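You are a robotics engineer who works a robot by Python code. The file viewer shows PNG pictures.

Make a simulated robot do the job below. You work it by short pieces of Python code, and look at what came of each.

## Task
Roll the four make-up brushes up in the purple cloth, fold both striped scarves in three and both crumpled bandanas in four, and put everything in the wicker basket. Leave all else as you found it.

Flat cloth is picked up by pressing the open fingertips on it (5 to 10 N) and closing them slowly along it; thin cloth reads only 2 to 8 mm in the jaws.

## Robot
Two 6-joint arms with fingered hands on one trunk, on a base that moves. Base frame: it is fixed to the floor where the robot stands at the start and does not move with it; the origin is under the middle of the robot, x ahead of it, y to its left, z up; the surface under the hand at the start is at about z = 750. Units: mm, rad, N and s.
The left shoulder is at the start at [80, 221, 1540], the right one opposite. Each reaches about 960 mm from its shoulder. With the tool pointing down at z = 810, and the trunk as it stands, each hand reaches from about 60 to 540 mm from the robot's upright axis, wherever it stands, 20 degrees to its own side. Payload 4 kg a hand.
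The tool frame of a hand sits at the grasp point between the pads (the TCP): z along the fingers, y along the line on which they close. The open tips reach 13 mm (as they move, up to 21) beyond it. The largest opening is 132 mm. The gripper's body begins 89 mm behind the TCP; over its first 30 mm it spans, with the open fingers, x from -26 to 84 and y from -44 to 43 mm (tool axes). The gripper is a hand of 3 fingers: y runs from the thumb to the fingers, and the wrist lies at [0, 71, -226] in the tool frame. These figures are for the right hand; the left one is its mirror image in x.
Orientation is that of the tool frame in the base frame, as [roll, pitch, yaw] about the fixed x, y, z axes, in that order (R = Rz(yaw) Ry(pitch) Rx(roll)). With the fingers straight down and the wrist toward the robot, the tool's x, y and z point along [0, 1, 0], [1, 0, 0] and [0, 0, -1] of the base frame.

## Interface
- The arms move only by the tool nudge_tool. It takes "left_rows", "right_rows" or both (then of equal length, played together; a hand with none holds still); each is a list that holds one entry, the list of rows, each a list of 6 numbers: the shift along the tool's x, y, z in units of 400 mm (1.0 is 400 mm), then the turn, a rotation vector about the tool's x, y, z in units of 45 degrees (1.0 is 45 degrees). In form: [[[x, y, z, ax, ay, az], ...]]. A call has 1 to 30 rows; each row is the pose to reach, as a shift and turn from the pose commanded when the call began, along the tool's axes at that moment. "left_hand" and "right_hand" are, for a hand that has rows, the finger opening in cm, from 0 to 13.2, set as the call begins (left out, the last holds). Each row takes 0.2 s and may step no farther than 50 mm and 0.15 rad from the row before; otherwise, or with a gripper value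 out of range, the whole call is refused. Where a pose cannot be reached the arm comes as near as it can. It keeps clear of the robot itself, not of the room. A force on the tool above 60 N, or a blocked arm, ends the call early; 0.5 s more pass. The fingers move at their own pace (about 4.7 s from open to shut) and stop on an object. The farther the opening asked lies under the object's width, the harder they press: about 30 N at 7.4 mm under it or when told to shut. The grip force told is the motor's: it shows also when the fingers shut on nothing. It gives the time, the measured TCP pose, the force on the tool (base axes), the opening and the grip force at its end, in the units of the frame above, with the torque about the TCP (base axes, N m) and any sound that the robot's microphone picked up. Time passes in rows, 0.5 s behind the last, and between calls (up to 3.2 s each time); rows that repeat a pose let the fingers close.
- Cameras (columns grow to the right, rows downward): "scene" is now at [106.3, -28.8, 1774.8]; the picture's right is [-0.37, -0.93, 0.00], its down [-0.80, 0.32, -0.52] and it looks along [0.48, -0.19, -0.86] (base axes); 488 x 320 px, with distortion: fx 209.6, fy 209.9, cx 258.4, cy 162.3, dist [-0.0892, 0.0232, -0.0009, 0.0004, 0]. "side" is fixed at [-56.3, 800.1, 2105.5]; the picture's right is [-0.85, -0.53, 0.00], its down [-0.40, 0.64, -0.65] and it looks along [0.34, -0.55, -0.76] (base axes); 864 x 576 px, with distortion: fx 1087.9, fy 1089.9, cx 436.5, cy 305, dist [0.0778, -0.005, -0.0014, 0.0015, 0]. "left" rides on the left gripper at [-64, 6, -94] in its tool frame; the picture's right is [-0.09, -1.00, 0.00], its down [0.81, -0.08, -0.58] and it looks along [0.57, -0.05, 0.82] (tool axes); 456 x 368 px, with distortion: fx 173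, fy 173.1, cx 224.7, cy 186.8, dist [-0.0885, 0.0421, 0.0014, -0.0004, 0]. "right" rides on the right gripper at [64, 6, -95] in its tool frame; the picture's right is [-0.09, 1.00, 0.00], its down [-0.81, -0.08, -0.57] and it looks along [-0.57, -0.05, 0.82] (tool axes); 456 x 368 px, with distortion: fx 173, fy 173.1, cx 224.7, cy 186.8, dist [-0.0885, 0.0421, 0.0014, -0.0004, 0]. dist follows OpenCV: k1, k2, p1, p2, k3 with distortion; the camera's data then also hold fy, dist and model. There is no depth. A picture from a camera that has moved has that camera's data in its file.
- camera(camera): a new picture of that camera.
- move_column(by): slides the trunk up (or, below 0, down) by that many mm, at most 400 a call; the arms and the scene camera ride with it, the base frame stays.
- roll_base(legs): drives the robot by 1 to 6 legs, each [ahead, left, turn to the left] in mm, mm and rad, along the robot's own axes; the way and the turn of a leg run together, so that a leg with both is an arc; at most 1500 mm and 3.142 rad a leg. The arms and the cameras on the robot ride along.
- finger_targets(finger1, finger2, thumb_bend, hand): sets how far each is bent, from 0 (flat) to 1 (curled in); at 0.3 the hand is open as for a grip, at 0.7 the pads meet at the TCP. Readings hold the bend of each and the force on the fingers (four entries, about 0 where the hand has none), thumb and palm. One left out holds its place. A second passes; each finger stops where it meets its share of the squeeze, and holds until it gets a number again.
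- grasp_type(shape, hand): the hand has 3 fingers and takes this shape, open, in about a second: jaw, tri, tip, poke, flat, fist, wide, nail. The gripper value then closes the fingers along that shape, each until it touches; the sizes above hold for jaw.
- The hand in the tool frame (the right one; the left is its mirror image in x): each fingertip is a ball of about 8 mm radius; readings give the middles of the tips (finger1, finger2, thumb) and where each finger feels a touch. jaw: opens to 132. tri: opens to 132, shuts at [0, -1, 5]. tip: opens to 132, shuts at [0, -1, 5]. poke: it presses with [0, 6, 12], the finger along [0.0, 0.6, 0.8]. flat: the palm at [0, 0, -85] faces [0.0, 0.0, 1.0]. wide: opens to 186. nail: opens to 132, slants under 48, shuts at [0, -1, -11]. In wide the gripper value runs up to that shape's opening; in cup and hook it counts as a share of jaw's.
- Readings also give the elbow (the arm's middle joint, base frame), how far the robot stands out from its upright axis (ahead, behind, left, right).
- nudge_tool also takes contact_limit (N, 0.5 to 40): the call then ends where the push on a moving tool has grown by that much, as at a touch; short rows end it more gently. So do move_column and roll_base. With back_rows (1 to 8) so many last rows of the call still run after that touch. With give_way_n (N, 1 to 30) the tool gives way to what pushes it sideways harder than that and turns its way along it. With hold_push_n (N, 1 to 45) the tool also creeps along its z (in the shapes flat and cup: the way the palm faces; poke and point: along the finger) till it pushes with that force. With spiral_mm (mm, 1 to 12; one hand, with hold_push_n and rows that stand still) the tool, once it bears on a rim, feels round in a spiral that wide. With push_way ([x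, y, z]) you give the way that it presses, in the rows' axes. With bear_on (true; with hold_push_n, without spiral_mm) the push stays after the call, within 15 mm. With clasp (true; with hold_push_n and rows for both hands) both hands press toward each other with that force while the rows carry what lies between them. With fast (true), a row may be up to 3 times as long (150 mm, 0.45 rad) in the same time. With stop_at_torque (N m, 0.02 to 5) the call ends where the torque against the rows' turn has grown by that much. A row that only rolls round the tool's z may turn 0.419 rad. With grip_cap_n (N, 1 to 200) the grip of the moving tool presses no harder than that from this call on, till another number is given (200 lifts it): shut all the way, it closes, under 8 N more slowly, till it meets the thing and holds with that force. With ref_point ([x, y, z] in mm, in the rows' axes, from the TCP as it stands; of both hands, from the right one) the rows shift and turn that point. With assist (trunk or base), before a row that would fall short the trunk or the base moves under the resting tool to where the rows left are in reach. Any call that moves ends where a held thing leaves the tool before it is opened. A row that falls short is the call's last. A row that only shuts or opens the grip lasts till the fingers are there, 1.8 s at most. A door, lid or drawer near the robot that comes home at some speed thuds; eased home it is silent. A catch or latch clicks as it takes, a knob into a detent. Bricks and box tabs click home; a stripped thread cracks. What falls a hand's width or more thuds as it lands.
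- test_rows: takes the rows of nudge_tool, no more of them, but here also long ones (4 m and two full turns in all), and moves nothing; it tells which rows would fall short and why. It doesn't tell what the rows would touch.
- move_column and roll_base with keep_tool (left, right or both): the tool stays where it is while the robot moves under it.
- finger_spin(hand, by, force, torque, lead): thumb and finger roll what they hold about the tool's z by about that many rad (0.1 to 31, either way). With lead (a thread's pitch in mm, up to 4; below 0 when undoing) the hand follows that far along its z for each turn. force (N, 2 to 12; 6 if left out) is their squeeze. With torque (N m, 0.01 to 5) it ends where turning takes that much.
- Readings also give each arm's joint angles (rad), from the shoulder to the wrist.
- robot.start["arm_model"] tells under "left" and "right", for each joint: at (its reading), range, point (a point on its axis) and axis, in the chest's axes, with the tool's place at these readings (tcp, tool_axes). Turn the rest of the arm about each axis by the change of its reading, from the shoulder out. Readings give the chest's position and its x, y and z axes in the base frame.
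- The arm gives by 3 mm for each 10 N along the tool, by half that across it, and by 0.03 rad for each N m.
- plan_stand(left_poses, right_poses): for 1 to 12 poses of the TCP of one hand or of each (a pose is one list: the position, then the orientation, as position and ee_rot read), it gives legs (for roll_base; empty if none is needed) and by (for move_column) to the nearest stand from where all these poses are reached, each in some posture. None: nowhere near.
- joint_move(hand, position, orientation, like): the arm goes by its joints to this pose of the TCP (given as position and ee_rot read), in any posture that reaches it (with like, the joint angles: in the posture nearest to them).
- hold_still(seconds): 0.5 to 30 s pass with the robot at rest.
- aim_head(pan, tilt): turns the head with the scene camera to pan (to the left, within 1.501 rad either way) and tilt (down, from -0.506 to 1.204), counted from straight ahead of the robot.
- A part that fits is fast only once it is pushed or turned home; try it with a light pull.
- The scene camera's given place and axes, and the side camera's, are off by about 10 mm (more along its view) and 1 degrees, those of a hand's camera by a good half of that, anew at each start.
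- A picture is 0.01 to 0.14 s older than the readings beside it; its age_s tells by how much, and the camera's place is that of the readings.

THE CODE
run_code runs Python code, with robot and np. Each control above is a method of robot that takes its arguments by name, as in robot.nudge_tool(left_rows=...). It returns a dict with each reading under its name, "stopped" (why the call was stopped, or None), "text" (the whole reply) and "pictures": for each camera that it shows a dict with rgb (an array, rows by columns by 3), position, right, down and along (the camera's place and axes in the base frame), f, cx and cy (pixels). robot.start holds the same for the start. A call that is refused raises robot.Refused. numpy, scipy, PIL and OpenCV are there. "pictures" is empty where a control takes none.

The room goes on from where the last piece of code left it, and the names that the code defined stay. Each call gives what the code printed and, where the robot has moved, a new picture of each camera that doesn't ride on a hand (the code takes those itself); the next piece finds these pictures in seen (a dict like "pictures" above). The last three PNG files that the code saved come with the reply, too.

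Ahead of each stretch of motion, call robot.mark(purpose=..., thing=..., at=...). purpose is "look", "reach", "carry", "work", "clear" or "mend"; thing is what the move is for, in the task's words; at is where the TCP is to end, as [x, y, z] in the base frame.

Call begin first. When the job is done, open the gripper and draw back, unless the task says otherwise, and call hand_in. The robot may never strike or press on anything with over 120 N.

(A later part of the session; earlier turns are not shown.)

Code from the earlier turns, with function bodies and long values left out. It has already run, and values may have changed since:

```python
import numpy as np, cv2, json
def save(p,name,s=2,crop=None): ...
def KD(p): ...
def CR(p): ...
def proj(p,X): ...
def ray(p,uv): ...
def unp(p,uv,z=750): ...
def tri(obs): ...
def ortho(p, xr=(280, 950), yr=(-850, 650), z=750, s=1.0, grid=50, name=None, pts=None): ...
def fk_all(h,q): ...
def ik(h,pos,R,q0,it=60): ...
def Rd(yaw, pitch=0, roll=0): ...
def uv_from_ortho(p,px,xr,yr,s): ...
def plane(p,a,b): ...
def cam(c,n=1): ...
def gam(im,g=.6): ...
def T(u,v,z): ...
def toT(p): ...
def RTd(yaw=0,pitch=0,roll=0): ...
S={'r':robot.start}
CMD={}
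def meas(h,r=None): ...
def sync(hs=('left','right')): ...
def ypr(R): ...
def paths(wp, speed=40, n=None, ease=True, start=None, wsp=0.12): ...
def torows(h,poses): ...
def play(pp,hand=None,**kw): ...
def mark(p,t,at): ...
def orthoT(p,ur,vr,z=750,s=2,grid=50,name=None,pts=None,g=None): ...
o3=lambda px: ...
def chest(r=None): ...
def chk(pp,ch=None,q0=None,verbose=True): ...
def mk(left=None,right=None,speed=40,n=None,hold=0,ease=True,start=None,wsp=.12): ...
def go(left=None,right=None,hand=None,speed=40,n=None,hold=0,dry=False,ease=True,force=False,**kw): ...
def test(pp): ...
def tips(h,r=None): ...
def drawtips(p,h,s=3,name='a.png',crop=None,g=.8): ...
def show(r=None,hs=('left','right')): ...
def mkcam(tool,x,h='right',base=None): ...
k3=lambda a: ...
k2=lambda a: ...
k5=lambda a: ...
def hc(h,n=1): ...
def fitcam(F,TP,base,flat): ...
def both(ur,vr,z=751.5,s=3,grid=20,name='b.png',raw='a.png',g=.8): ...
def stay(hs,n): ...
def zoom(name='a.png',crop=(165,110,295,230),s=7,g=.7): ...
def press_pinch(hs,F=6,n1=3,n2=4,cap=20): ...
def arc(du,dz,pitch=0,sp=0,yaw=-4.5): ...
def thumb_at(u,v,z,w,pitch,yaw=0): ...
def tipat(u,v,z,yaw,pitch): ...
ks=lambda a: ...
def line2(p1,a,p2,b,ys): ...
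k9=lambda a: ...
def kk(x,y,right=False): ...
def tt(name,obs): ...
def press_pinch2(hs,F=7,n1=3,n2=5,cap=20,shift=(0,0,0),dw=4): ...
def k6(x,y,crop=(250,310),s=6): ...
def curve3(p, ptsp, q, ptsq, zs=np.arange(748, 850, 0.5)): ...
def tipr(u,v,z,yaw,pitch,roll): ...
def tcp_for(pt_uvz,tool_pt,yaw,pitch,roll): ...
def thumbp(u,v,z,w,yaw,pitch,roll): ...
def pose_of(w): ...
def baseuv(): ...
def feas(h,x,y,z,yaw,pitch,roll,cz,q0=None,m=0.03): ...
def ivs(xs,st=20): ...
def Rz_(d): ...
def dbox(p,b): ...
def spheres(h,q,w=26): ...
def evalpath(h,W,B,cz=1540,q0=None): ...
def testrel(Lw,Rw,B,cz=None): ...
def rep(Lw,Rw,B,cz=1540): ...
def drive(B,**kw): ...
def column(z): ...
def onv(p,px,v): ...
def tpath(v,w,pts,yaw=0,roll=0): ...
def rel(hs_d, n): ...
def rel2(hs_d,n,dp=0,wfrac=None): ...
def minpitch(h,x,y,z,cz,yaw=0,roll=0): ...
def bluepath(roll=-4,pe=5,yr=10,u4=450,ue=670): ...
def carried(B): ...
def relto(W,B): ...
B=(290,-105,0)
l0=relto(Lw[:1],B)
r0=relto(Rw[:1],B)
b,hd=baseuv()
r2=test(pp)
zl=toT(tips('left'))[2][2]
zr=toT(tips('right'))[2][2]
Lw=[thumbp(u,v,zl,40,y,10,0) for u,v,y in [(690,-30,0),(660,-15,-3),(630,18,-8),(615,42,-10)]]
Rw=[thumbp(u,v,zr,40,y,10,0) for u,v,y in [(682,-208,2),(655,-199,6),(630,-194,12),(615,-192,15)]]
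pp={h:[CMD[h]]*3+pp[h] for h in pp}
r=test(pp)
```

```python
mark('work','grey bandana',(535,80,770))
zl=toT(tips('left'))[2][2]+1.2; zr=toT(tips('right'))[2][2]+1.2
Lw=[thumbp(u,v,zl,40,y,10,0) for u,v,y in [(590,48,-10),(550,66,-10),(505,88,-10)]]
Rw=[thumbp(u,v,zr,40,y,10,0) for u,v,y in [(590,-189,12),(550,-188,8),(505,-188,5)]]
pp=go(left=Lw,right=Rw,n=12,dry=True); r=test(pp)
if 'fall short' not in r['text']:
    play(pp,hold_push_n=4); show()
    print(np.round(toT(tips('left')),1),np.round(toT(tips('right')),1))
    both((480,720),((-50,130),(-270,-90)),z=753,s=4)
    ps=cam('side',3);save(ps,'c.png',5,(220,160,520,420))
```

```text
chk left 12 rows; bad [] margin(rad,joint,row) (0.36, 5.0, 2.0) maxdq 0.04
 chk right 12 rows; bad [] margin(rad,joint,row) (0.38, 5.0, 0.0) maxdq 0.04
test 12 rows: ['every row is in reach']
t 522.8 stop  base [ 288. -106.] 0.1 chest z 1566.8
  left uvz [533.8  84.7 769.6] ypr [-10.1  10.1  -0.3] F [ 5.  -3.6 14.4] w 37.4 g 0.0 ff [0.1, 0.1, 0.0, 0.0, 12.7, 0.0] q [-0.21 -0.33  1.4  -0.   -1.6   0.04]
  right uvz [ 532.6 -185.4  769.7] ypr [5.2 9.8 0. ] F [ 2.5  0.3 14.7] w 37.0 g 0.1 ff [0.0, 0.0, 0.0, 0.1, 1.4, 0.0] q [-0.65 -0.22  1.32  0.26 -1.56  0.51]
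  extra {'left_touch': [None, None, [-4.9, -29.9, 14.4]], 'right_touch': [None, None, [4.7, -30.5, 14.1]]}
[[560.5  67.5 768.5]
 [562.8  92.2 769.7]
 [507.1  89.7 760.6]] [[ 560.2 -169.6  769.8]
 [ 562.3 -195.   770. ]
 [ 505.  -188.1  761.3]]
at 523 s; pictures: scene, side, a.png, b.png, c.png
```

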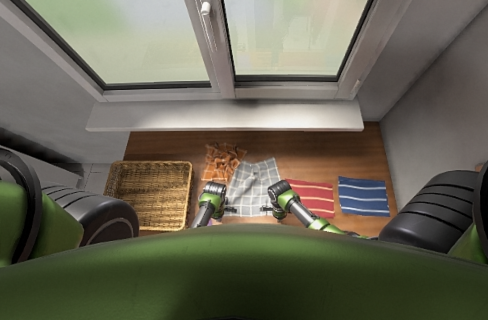

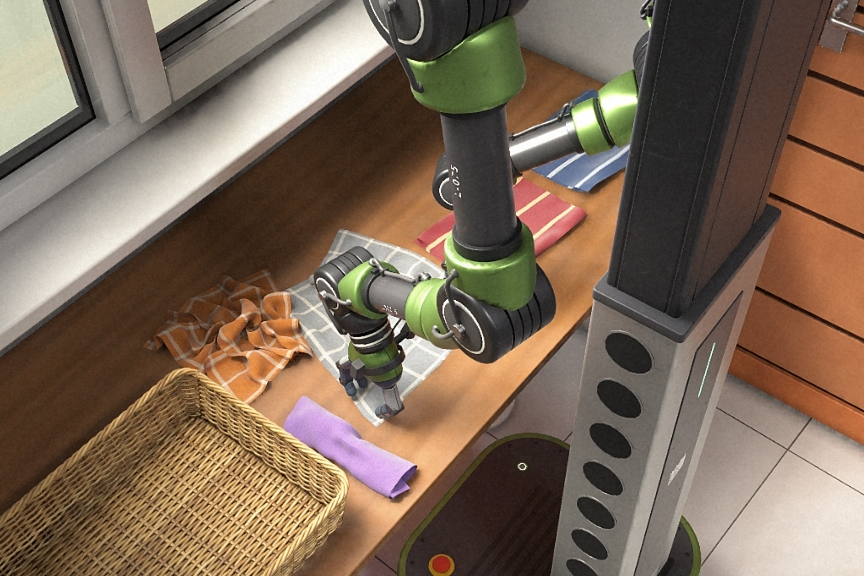

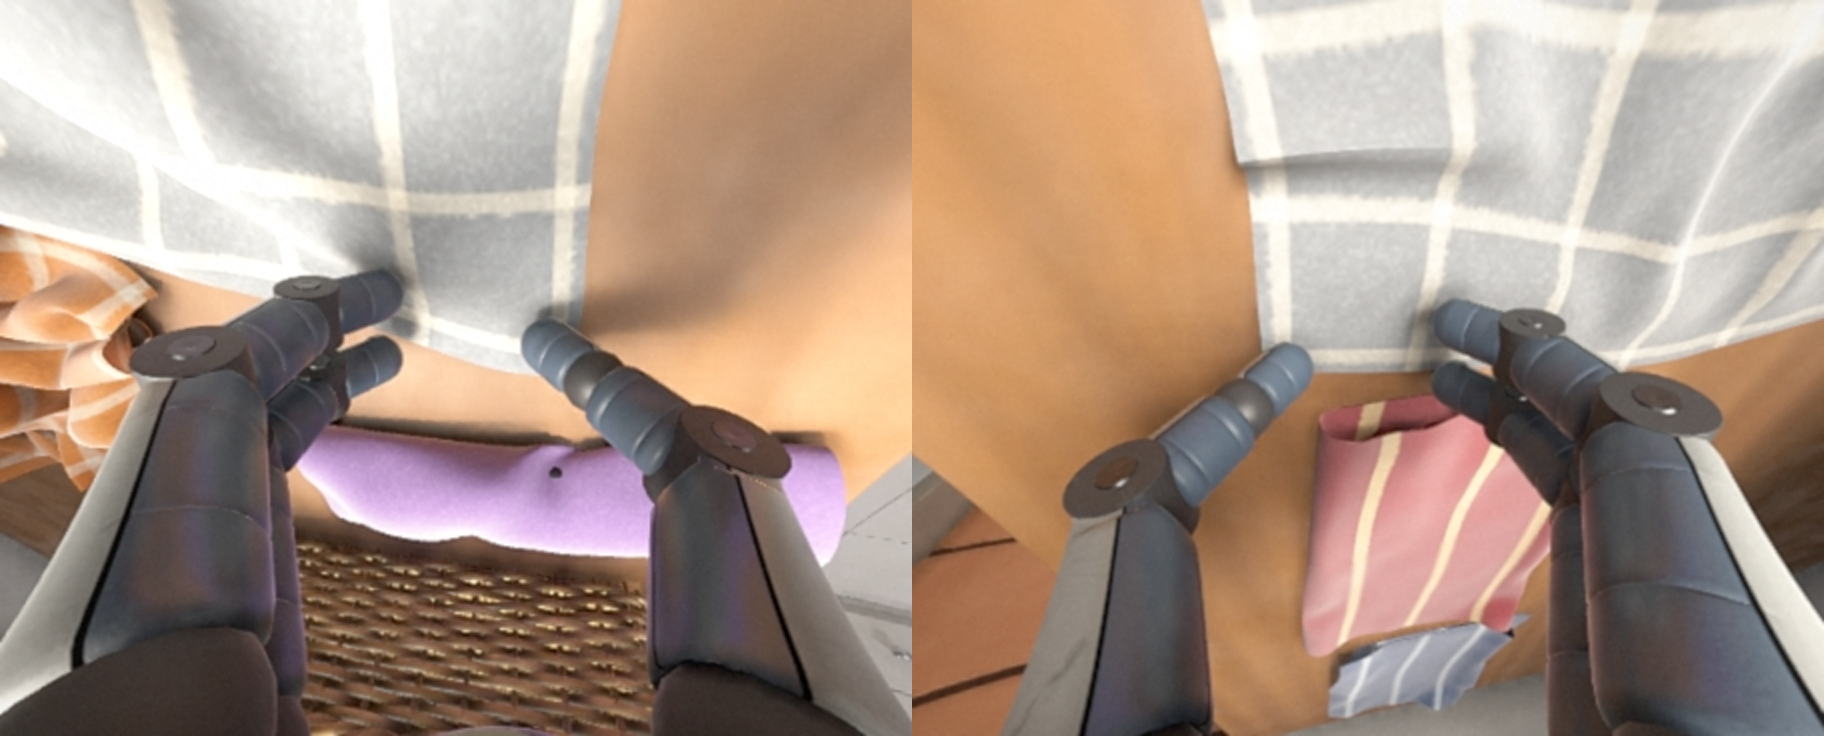

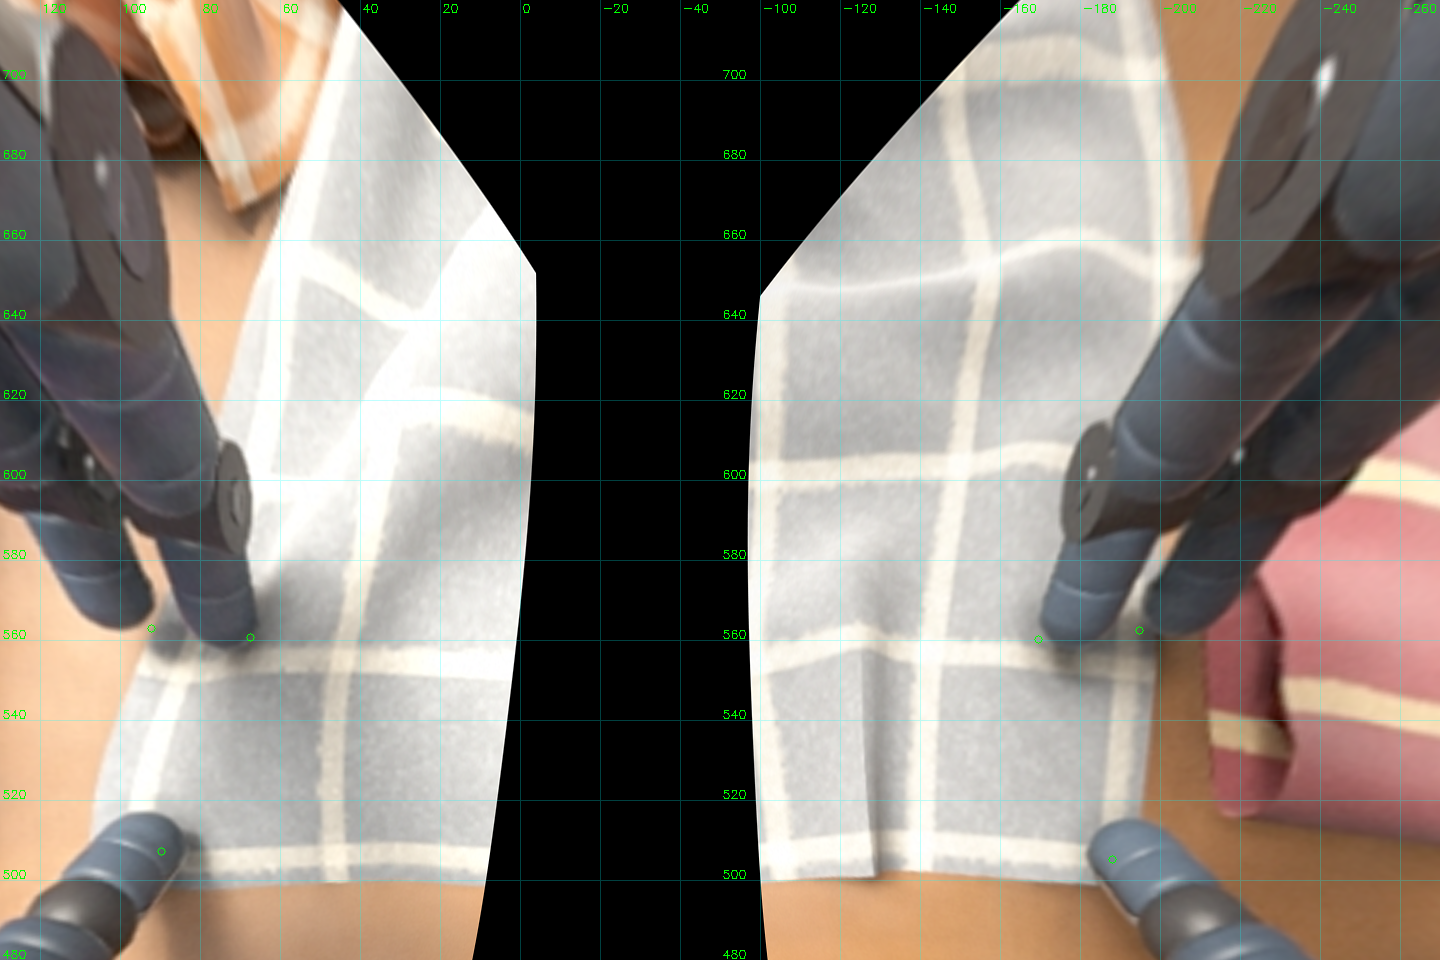

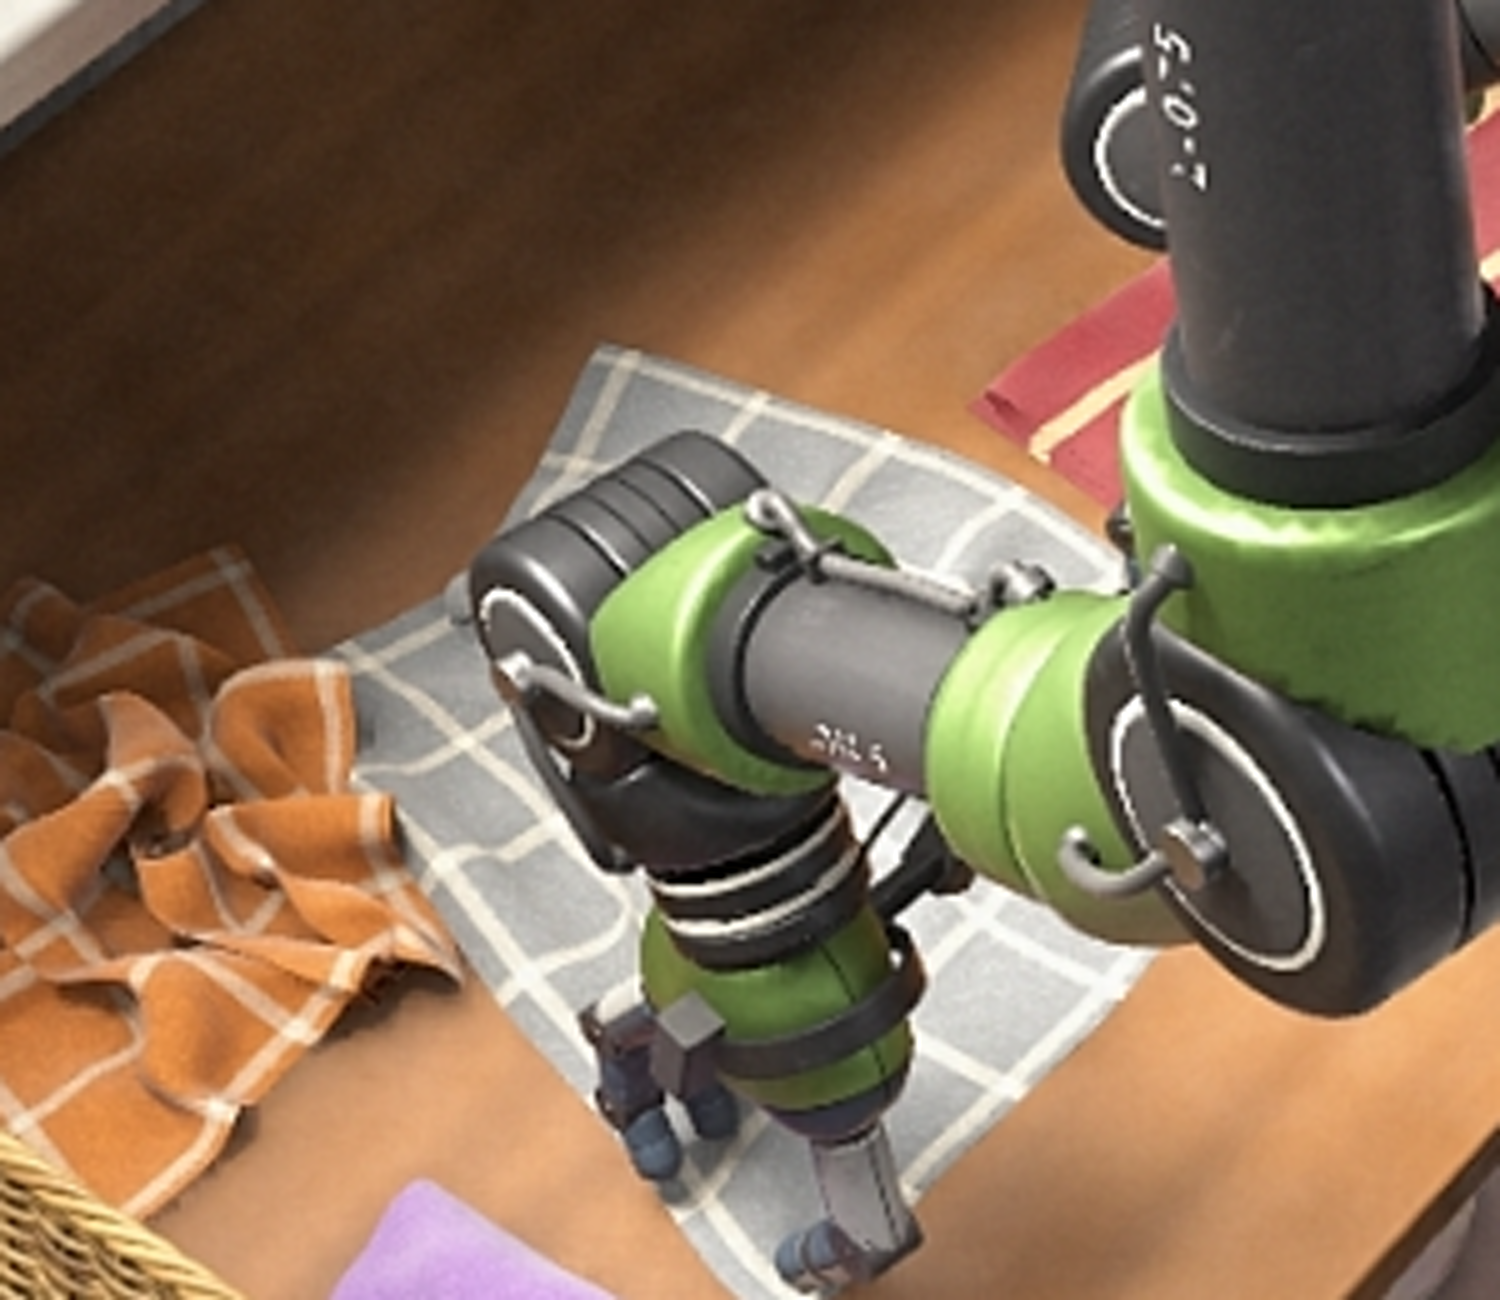

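```python
mark('work','grey bandana',(443,88,770))
zl=toT(tips('left'))[2][2]+2; zr=toT(tips('right'))[2][2]+2
Lw=[thumbp(u,v,zl,38,y,10,0) for u,v,y in [(480,91,-10),(415,93,-10)]]
Rw=[thumbp(u,v,zr,38,y,10,0) for u,v,y in [(480,-190,4),(415,-192,2)]]
pp=go(left=Lw,right=Rw,n=9,dry=True); r=test(pp)
if 'fall short' not in r['text']:
    play(pp,hold_push_n=4); show()
    print(np.round(toT(tips('left')),1),np.round(toT(tips('right')),1))
    both((390,660),((-50,130),(-270,-90)),z=753,s=3.5,g=1.3)
    pc=cam('scene',6); orthoT(pc,(380,800),(-260,160),753,2.5,20,name='c.png')
```

```text
chk left 9 rows; bad [] margin(rad,joint,row) (0.41, 5.0, 1.0) maxdq 0.03
 chk right 9 rows; bad [] margin(rad,joint,row) (0.44, 5.0, 0.0) maxdq 0.05
test 9 rows: ['every row is in reach']
t 525.3 stop  base [ 288. -106.] 0.1 chest z 1566.8
  left uvz [439.9  89.1 769.1] ypr [-10.3  10.3   0.4] F [ 4.9 -0.  13.2] w 38.4 g 0.1 ff [0.1, 0.0, 0.0, 0.0, 11.5, 0.1] q [-0.39 -0.53  1.52  0.07 -1.5   0.19]
  right uvz [ 441.  -190.7  769.2] ypr [ 2.2 10.3  0.1] F [ 3.5 -0.7 14.3] w 37.6 g 0.0 ff [0.0, 0.0, 0.0, 0.0, 1.2, 0.1] q [-0.95 -0.39  1.45  0.4  -1.41  0.78]
  extra {'left_touch': [None, None, [-5.1, -29.8, 14.0]], 'right_touch': [None, None, [3.9, -29.1, 14.3]]}
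[[466.5  71.8 767.9]
 [468.9  96.5 769.4]
 [414.5  94.3 760.9]] [[ 469.3 -176.4  769.7]
 [ 470.1 -201.8  769.6]
 [ 414.8 -191.4  760.7]]
at 525 s; pictures: scene, side, a.png, b.png, c.png
```

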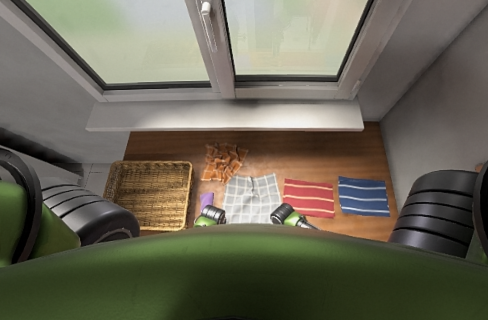

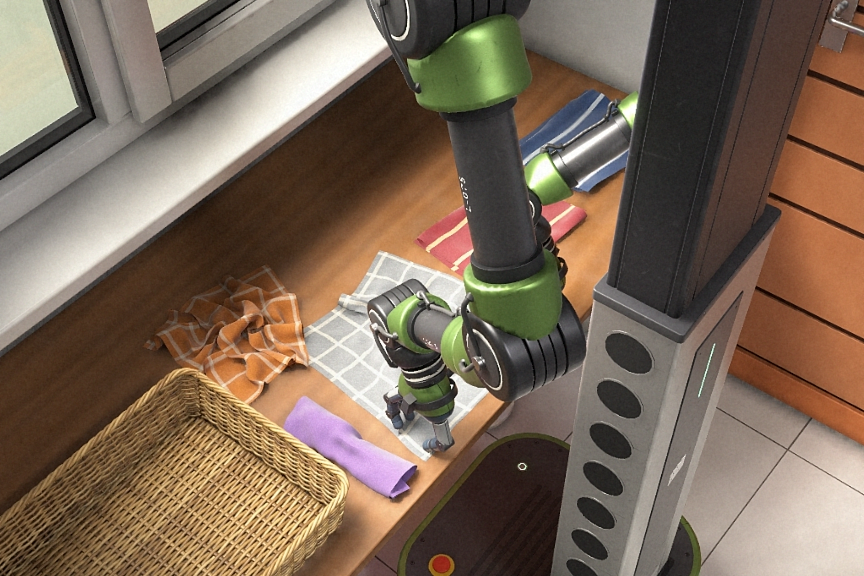

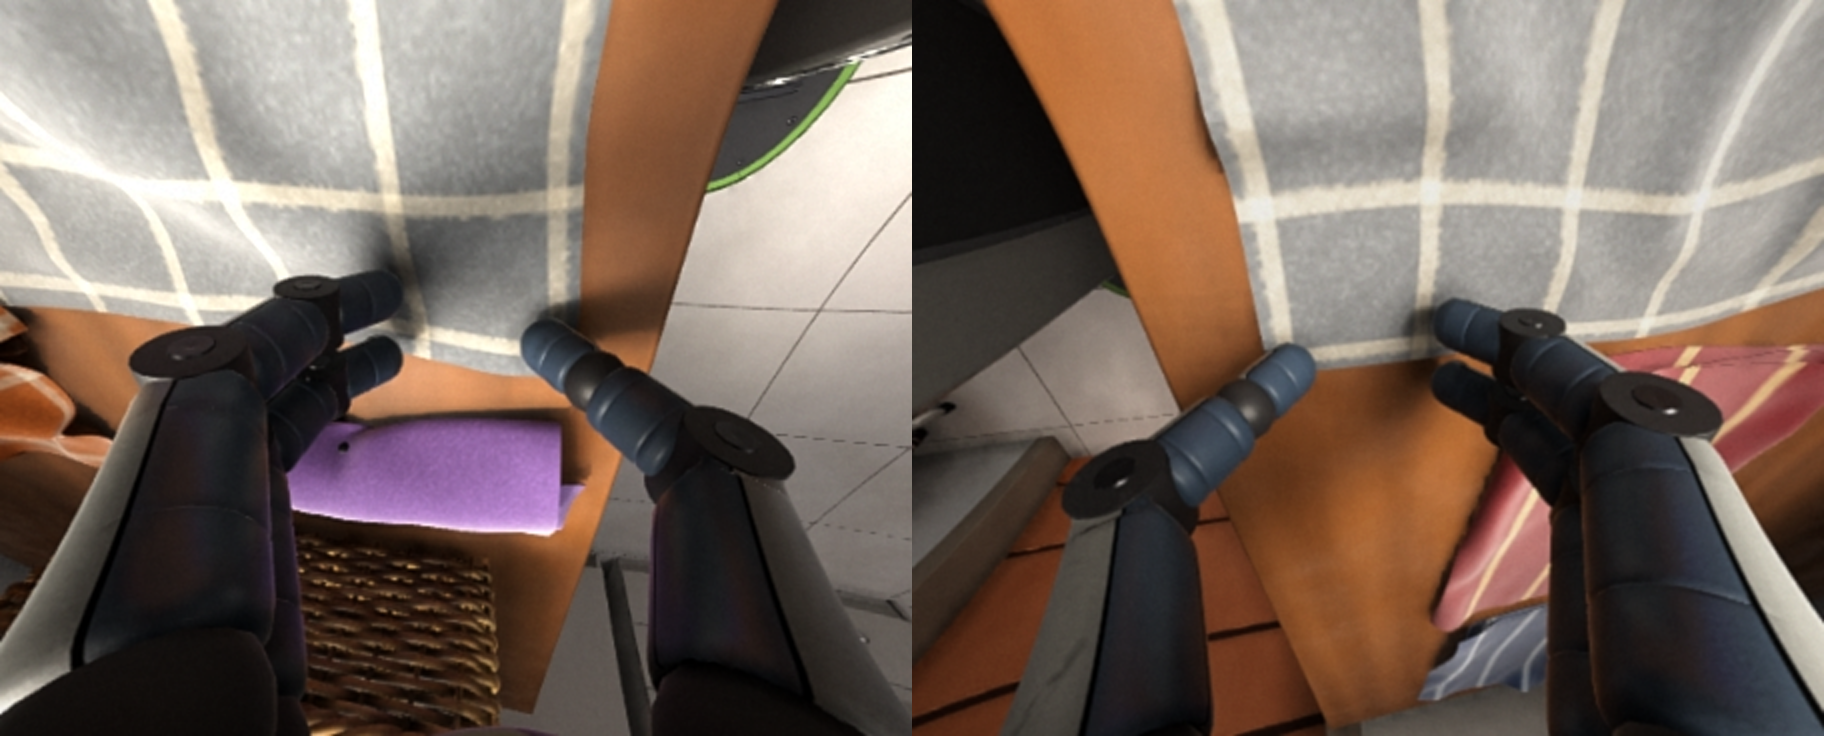

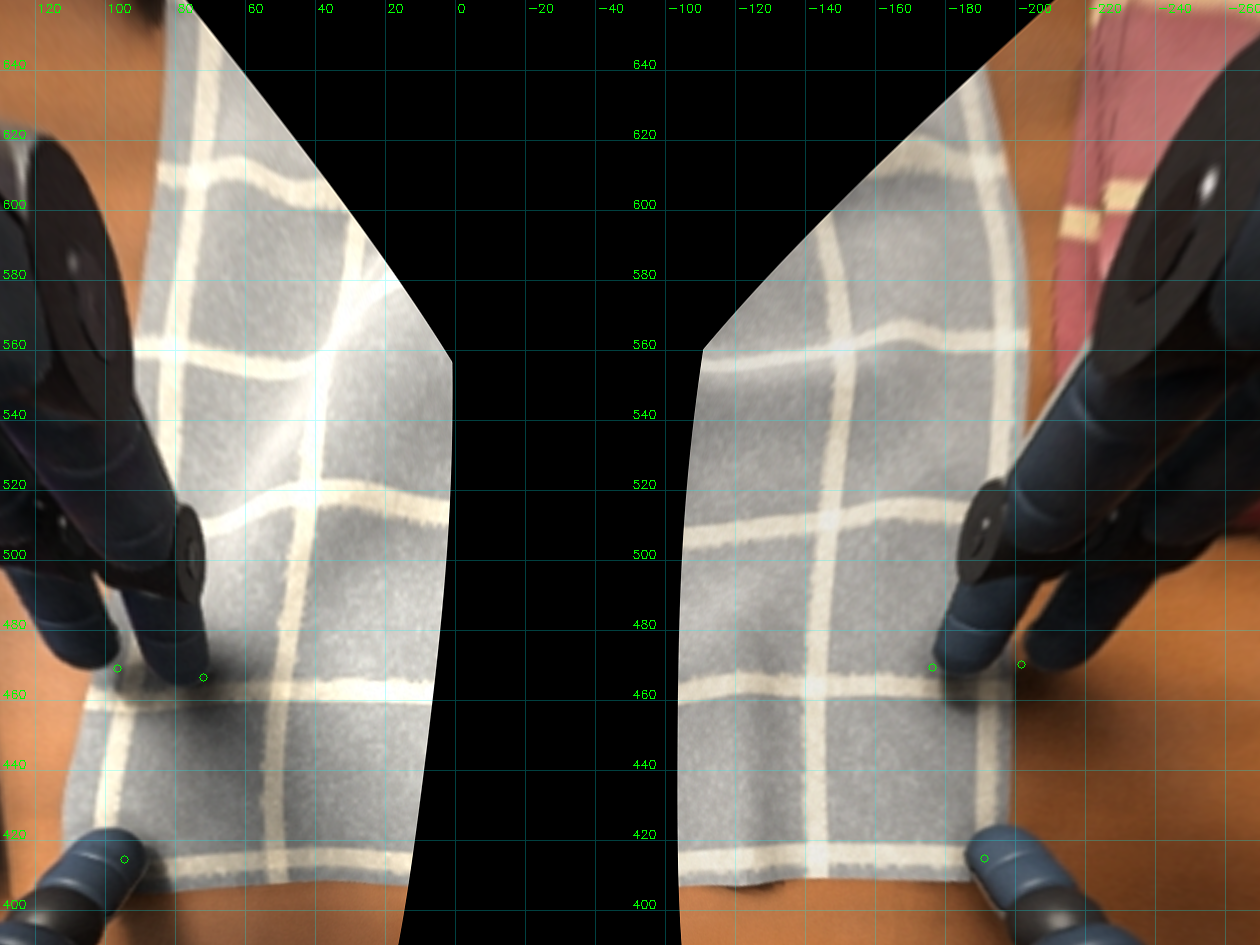

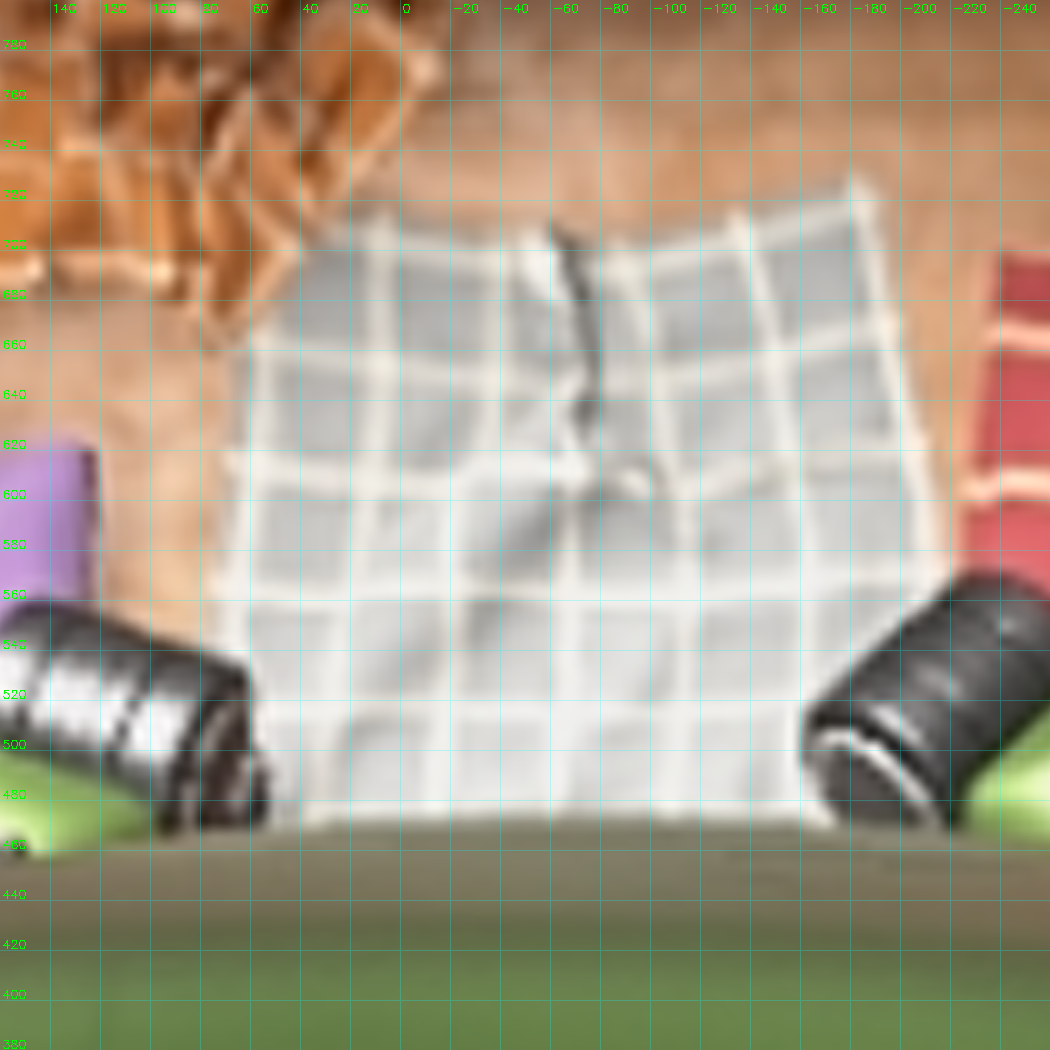

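```python
mark('reach','grey bandana',(564,64,766))
Lw=[(446,88,790,-9,9,0),(510,74,800,-4,5,0),(563,64,788,0,1,0),(564,64,767,0,1,0)]
Rw=[(447,-190,790,2,9,0),(511,-182,800,1,5,0),(564,-176,788,0,1,0),(565,-176,767,0,1,0)]
pp=go(left=Lw,right=Rw,speed=22,dry=True); r=test(pp)
if 'fall short' not in r['text']:
    play(pp,hand={'left':44,'right':44})
    both((440,700),((-50,130),(-270,-90)),z=753,s=3.5,g=1.3,name='c.png',raw='d.png')
    press_pinch(['left','right'],F=7,n1=3,n2=9)
    both((440,700),((-50,130),(-270,-90)),z=753,s=3.5,g=1.3)
    print(S['r']['left_fingertips'],S['r']['right_fingertips'])
```

```text
chk left 9 rows; bad [] margin(rad,joint,row) (0.19, 5.0, 6.0) maxdq 0.09
 chk right 9 rows; bad [] margin(rad,joint,row) (0.26, 5.0, 6.0) maxdq 0.1
test 9 rows: ['every row is in reach']
t 533.3 stop  base [ 288. -106.] 0.1 chest z 1566.7
  left uvz [562.7  64.5 764.6] ypr [-0.2  1.1  0.1] F [ 0.3 -0.5  6.1] w 0.0 g 20.3 ff [0.0, 0.0, 0.0, 0.0, 0.0, 0.0] q [-0.2  -0.14  1.21  0.12 -1.74  0.17]
  right uvz [ 563.9 -177.8  763.8] ypr [-0.1  1.2  0.2] F [-0.6 -0.8  7.4] w 0.0 g 19.3 ff [0.1, 0.0, 0.0, 0.0, 0.0, 0.0] q [-0.52 -0.05  1.12  0.32 -1.67  0.45]
  extra {'left_mean force': [0.37, -0.97, 6.37], 'right_mean force': [-0.56, -0.4, 7.15]}
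[[-12.4, -0.2, 5.3], [11.4, 0.7, 4.8], [1.0, -12.2, 3.3]] [[12.2, 1.1, 4.1], [-12.0, 1.9, 4.2], [-0.2, -8.7, 3.4]]
at 533 s; pictures: scene, side, c.png, a.png, b.png
```

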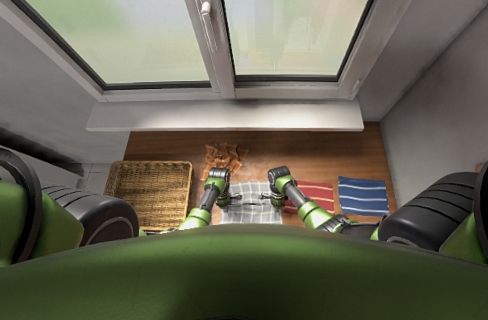

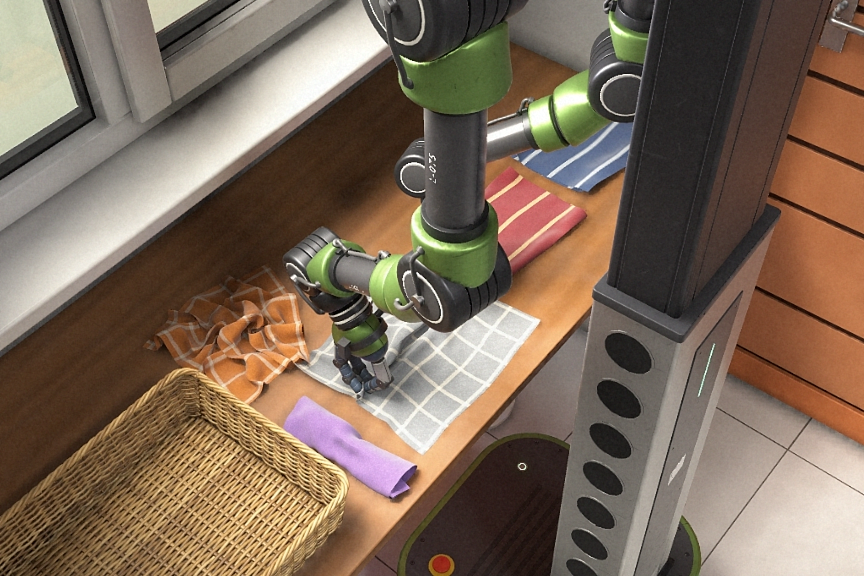

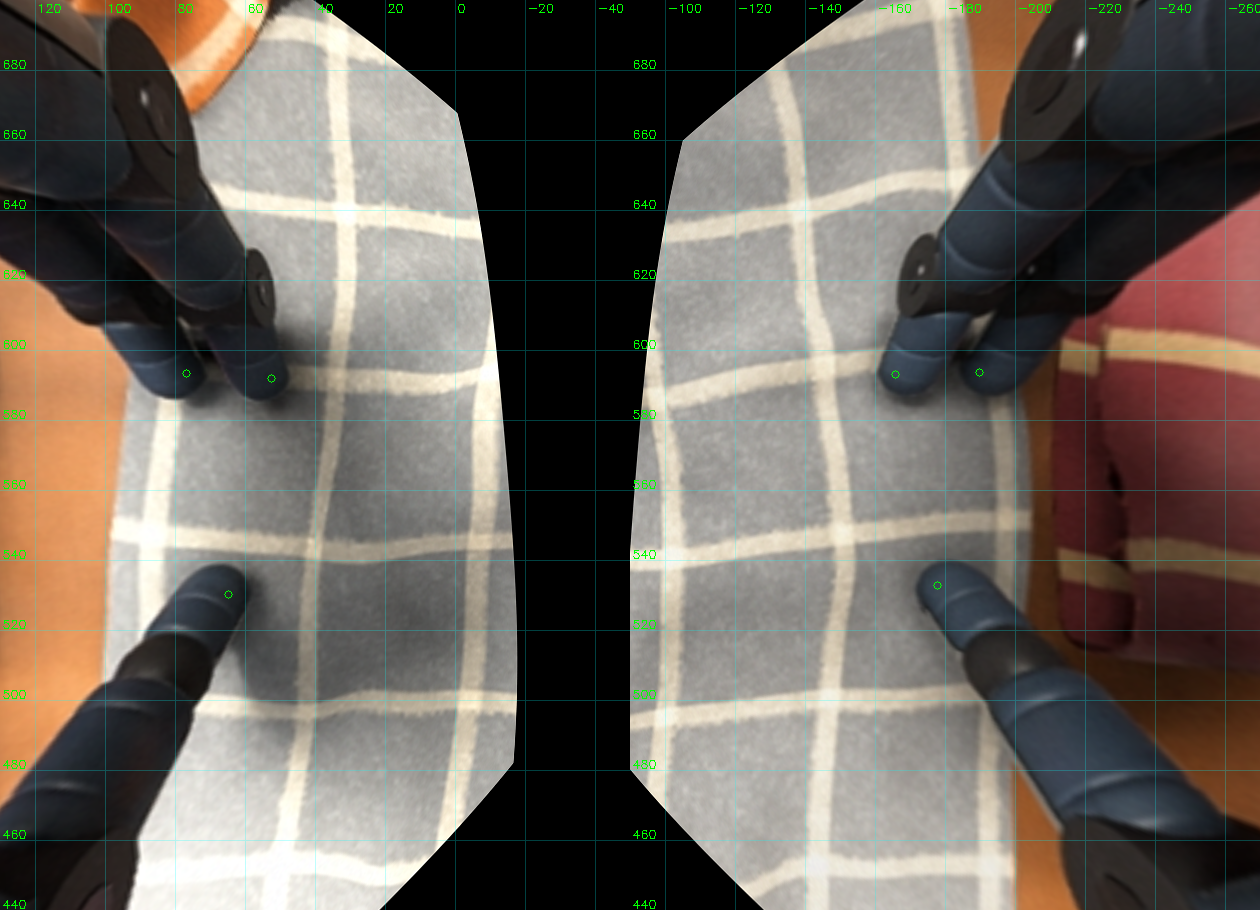

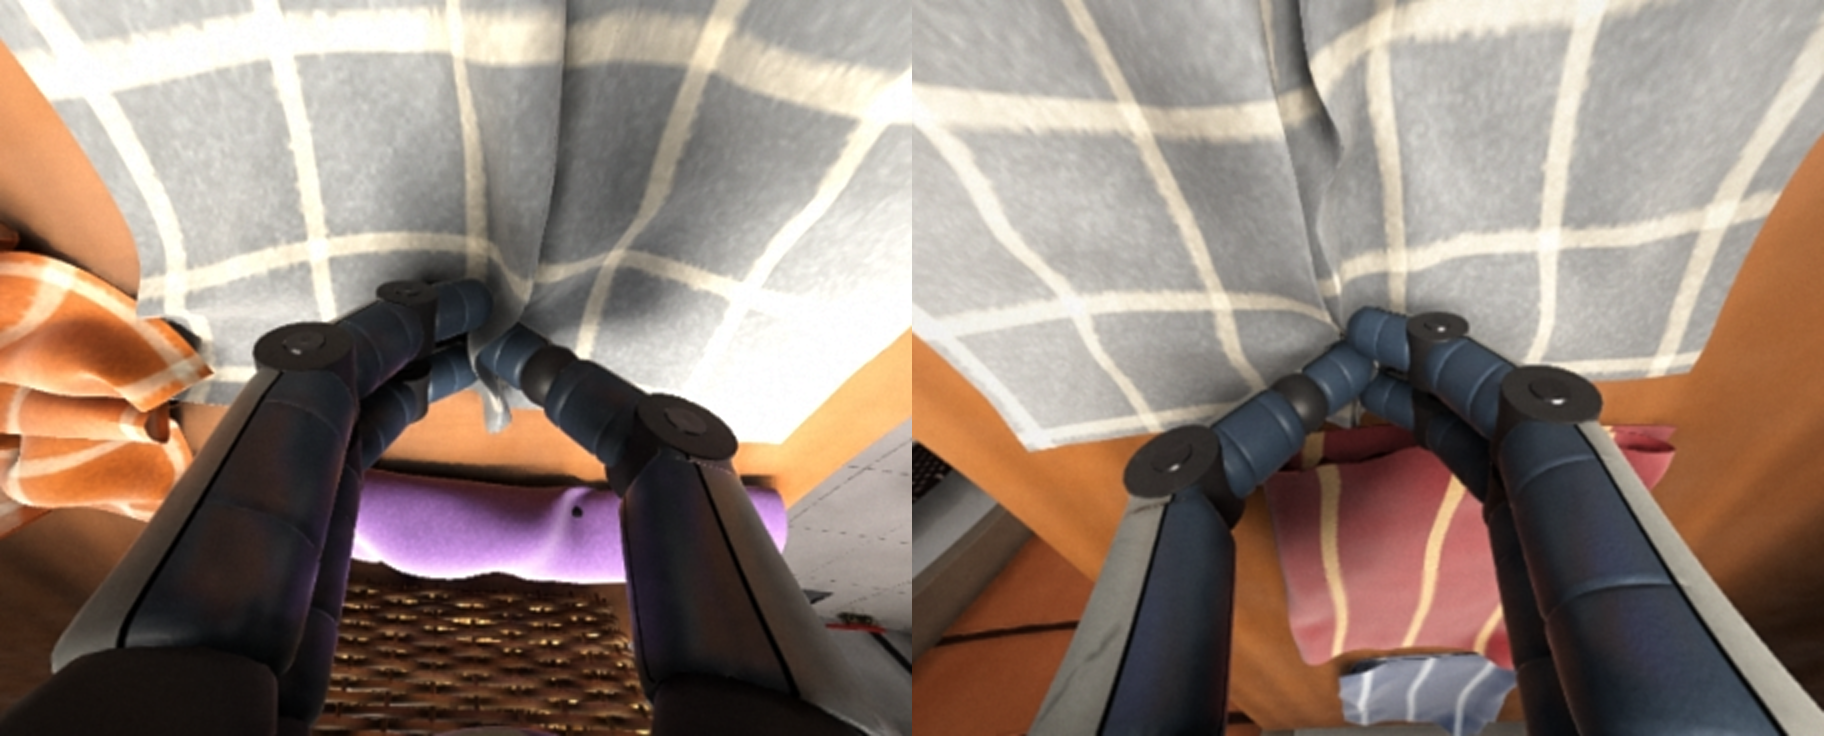

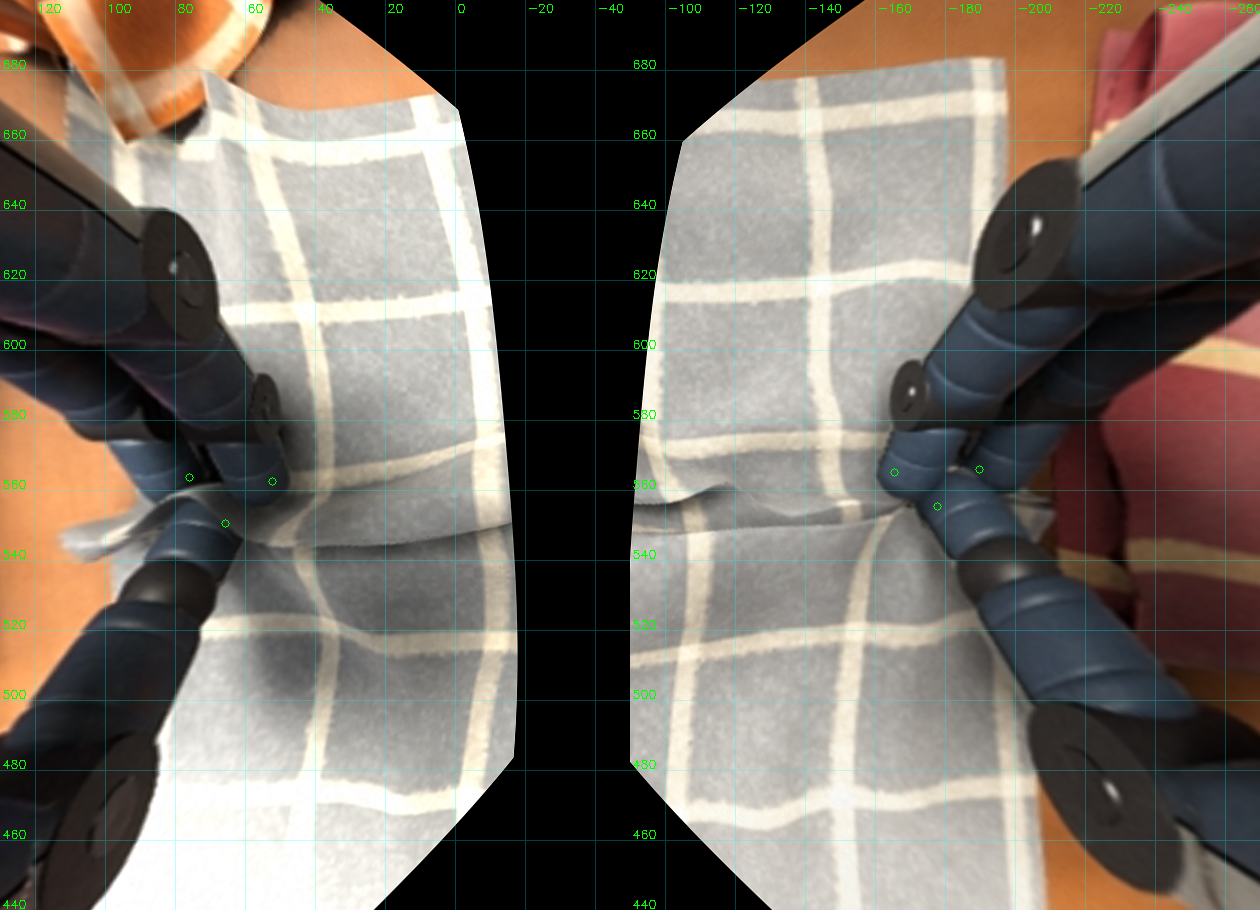

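```python
mark('mend','grey bandana',(552,64,765))
pp={}
for h,w in (('left',23),('right',17)):
    p0,R0=CMD[h]; d=T(-w/2,0,0)
    pp[h]=[(p0+np.array([0,0,4.])+d*f,R0) for f in (0.1,0.35,0.6,0.85,1,1)]+[(p0+np.array([0,0,1.5])+d,R0)]
play(pp,hand={'left':23,'right':17}); show()
both((480,660),((-20,130),(-250,-100)),z=753,s=4.5,g=1.3)
print(np.round(toT(tips('left')),1),np.round(toT(tips('right')),1))
```

```text
t 535.5 stop  base [ 288. -106.] 0.1 chest z 1566.6
  left uvz [550.5  64.9 764.9] ypr [-0.2  1.   0.1] F [-0.4  0.6  2.8] w 24.6 g 0.1 ff [0.0, 0.0, 0.1, 0.0, 2.3, 0.0] q [-0.2  -0.18  1.24  0.12 -1.74  0.18]
  right uvz [ 555.  -177.9  763.6] ypr [-0.1  1.2  0.3] F [-0.7  0.   0.7] w 15.5 g 0.1 ff [0.1, 0.0, 0.0, 0.1, 0.0, 0.1] q [-0.53 -0.08  1.14  0.33 -1.66  0.46]
  extra {'left_touch': [None, None, [0.5, -23.0, 13.7]]}
[[569.5  52.4 759.8]
 [571.1  76.9 760.1]
 [530.   64.9 760.7]] [[ 566.1 -166.2  761.2]
 [ 565.6 -189.6  760.7]
 [ 545.3 -178.8  762.5]]
at 536 s; pictures: scene, side, a.png, b.png
```

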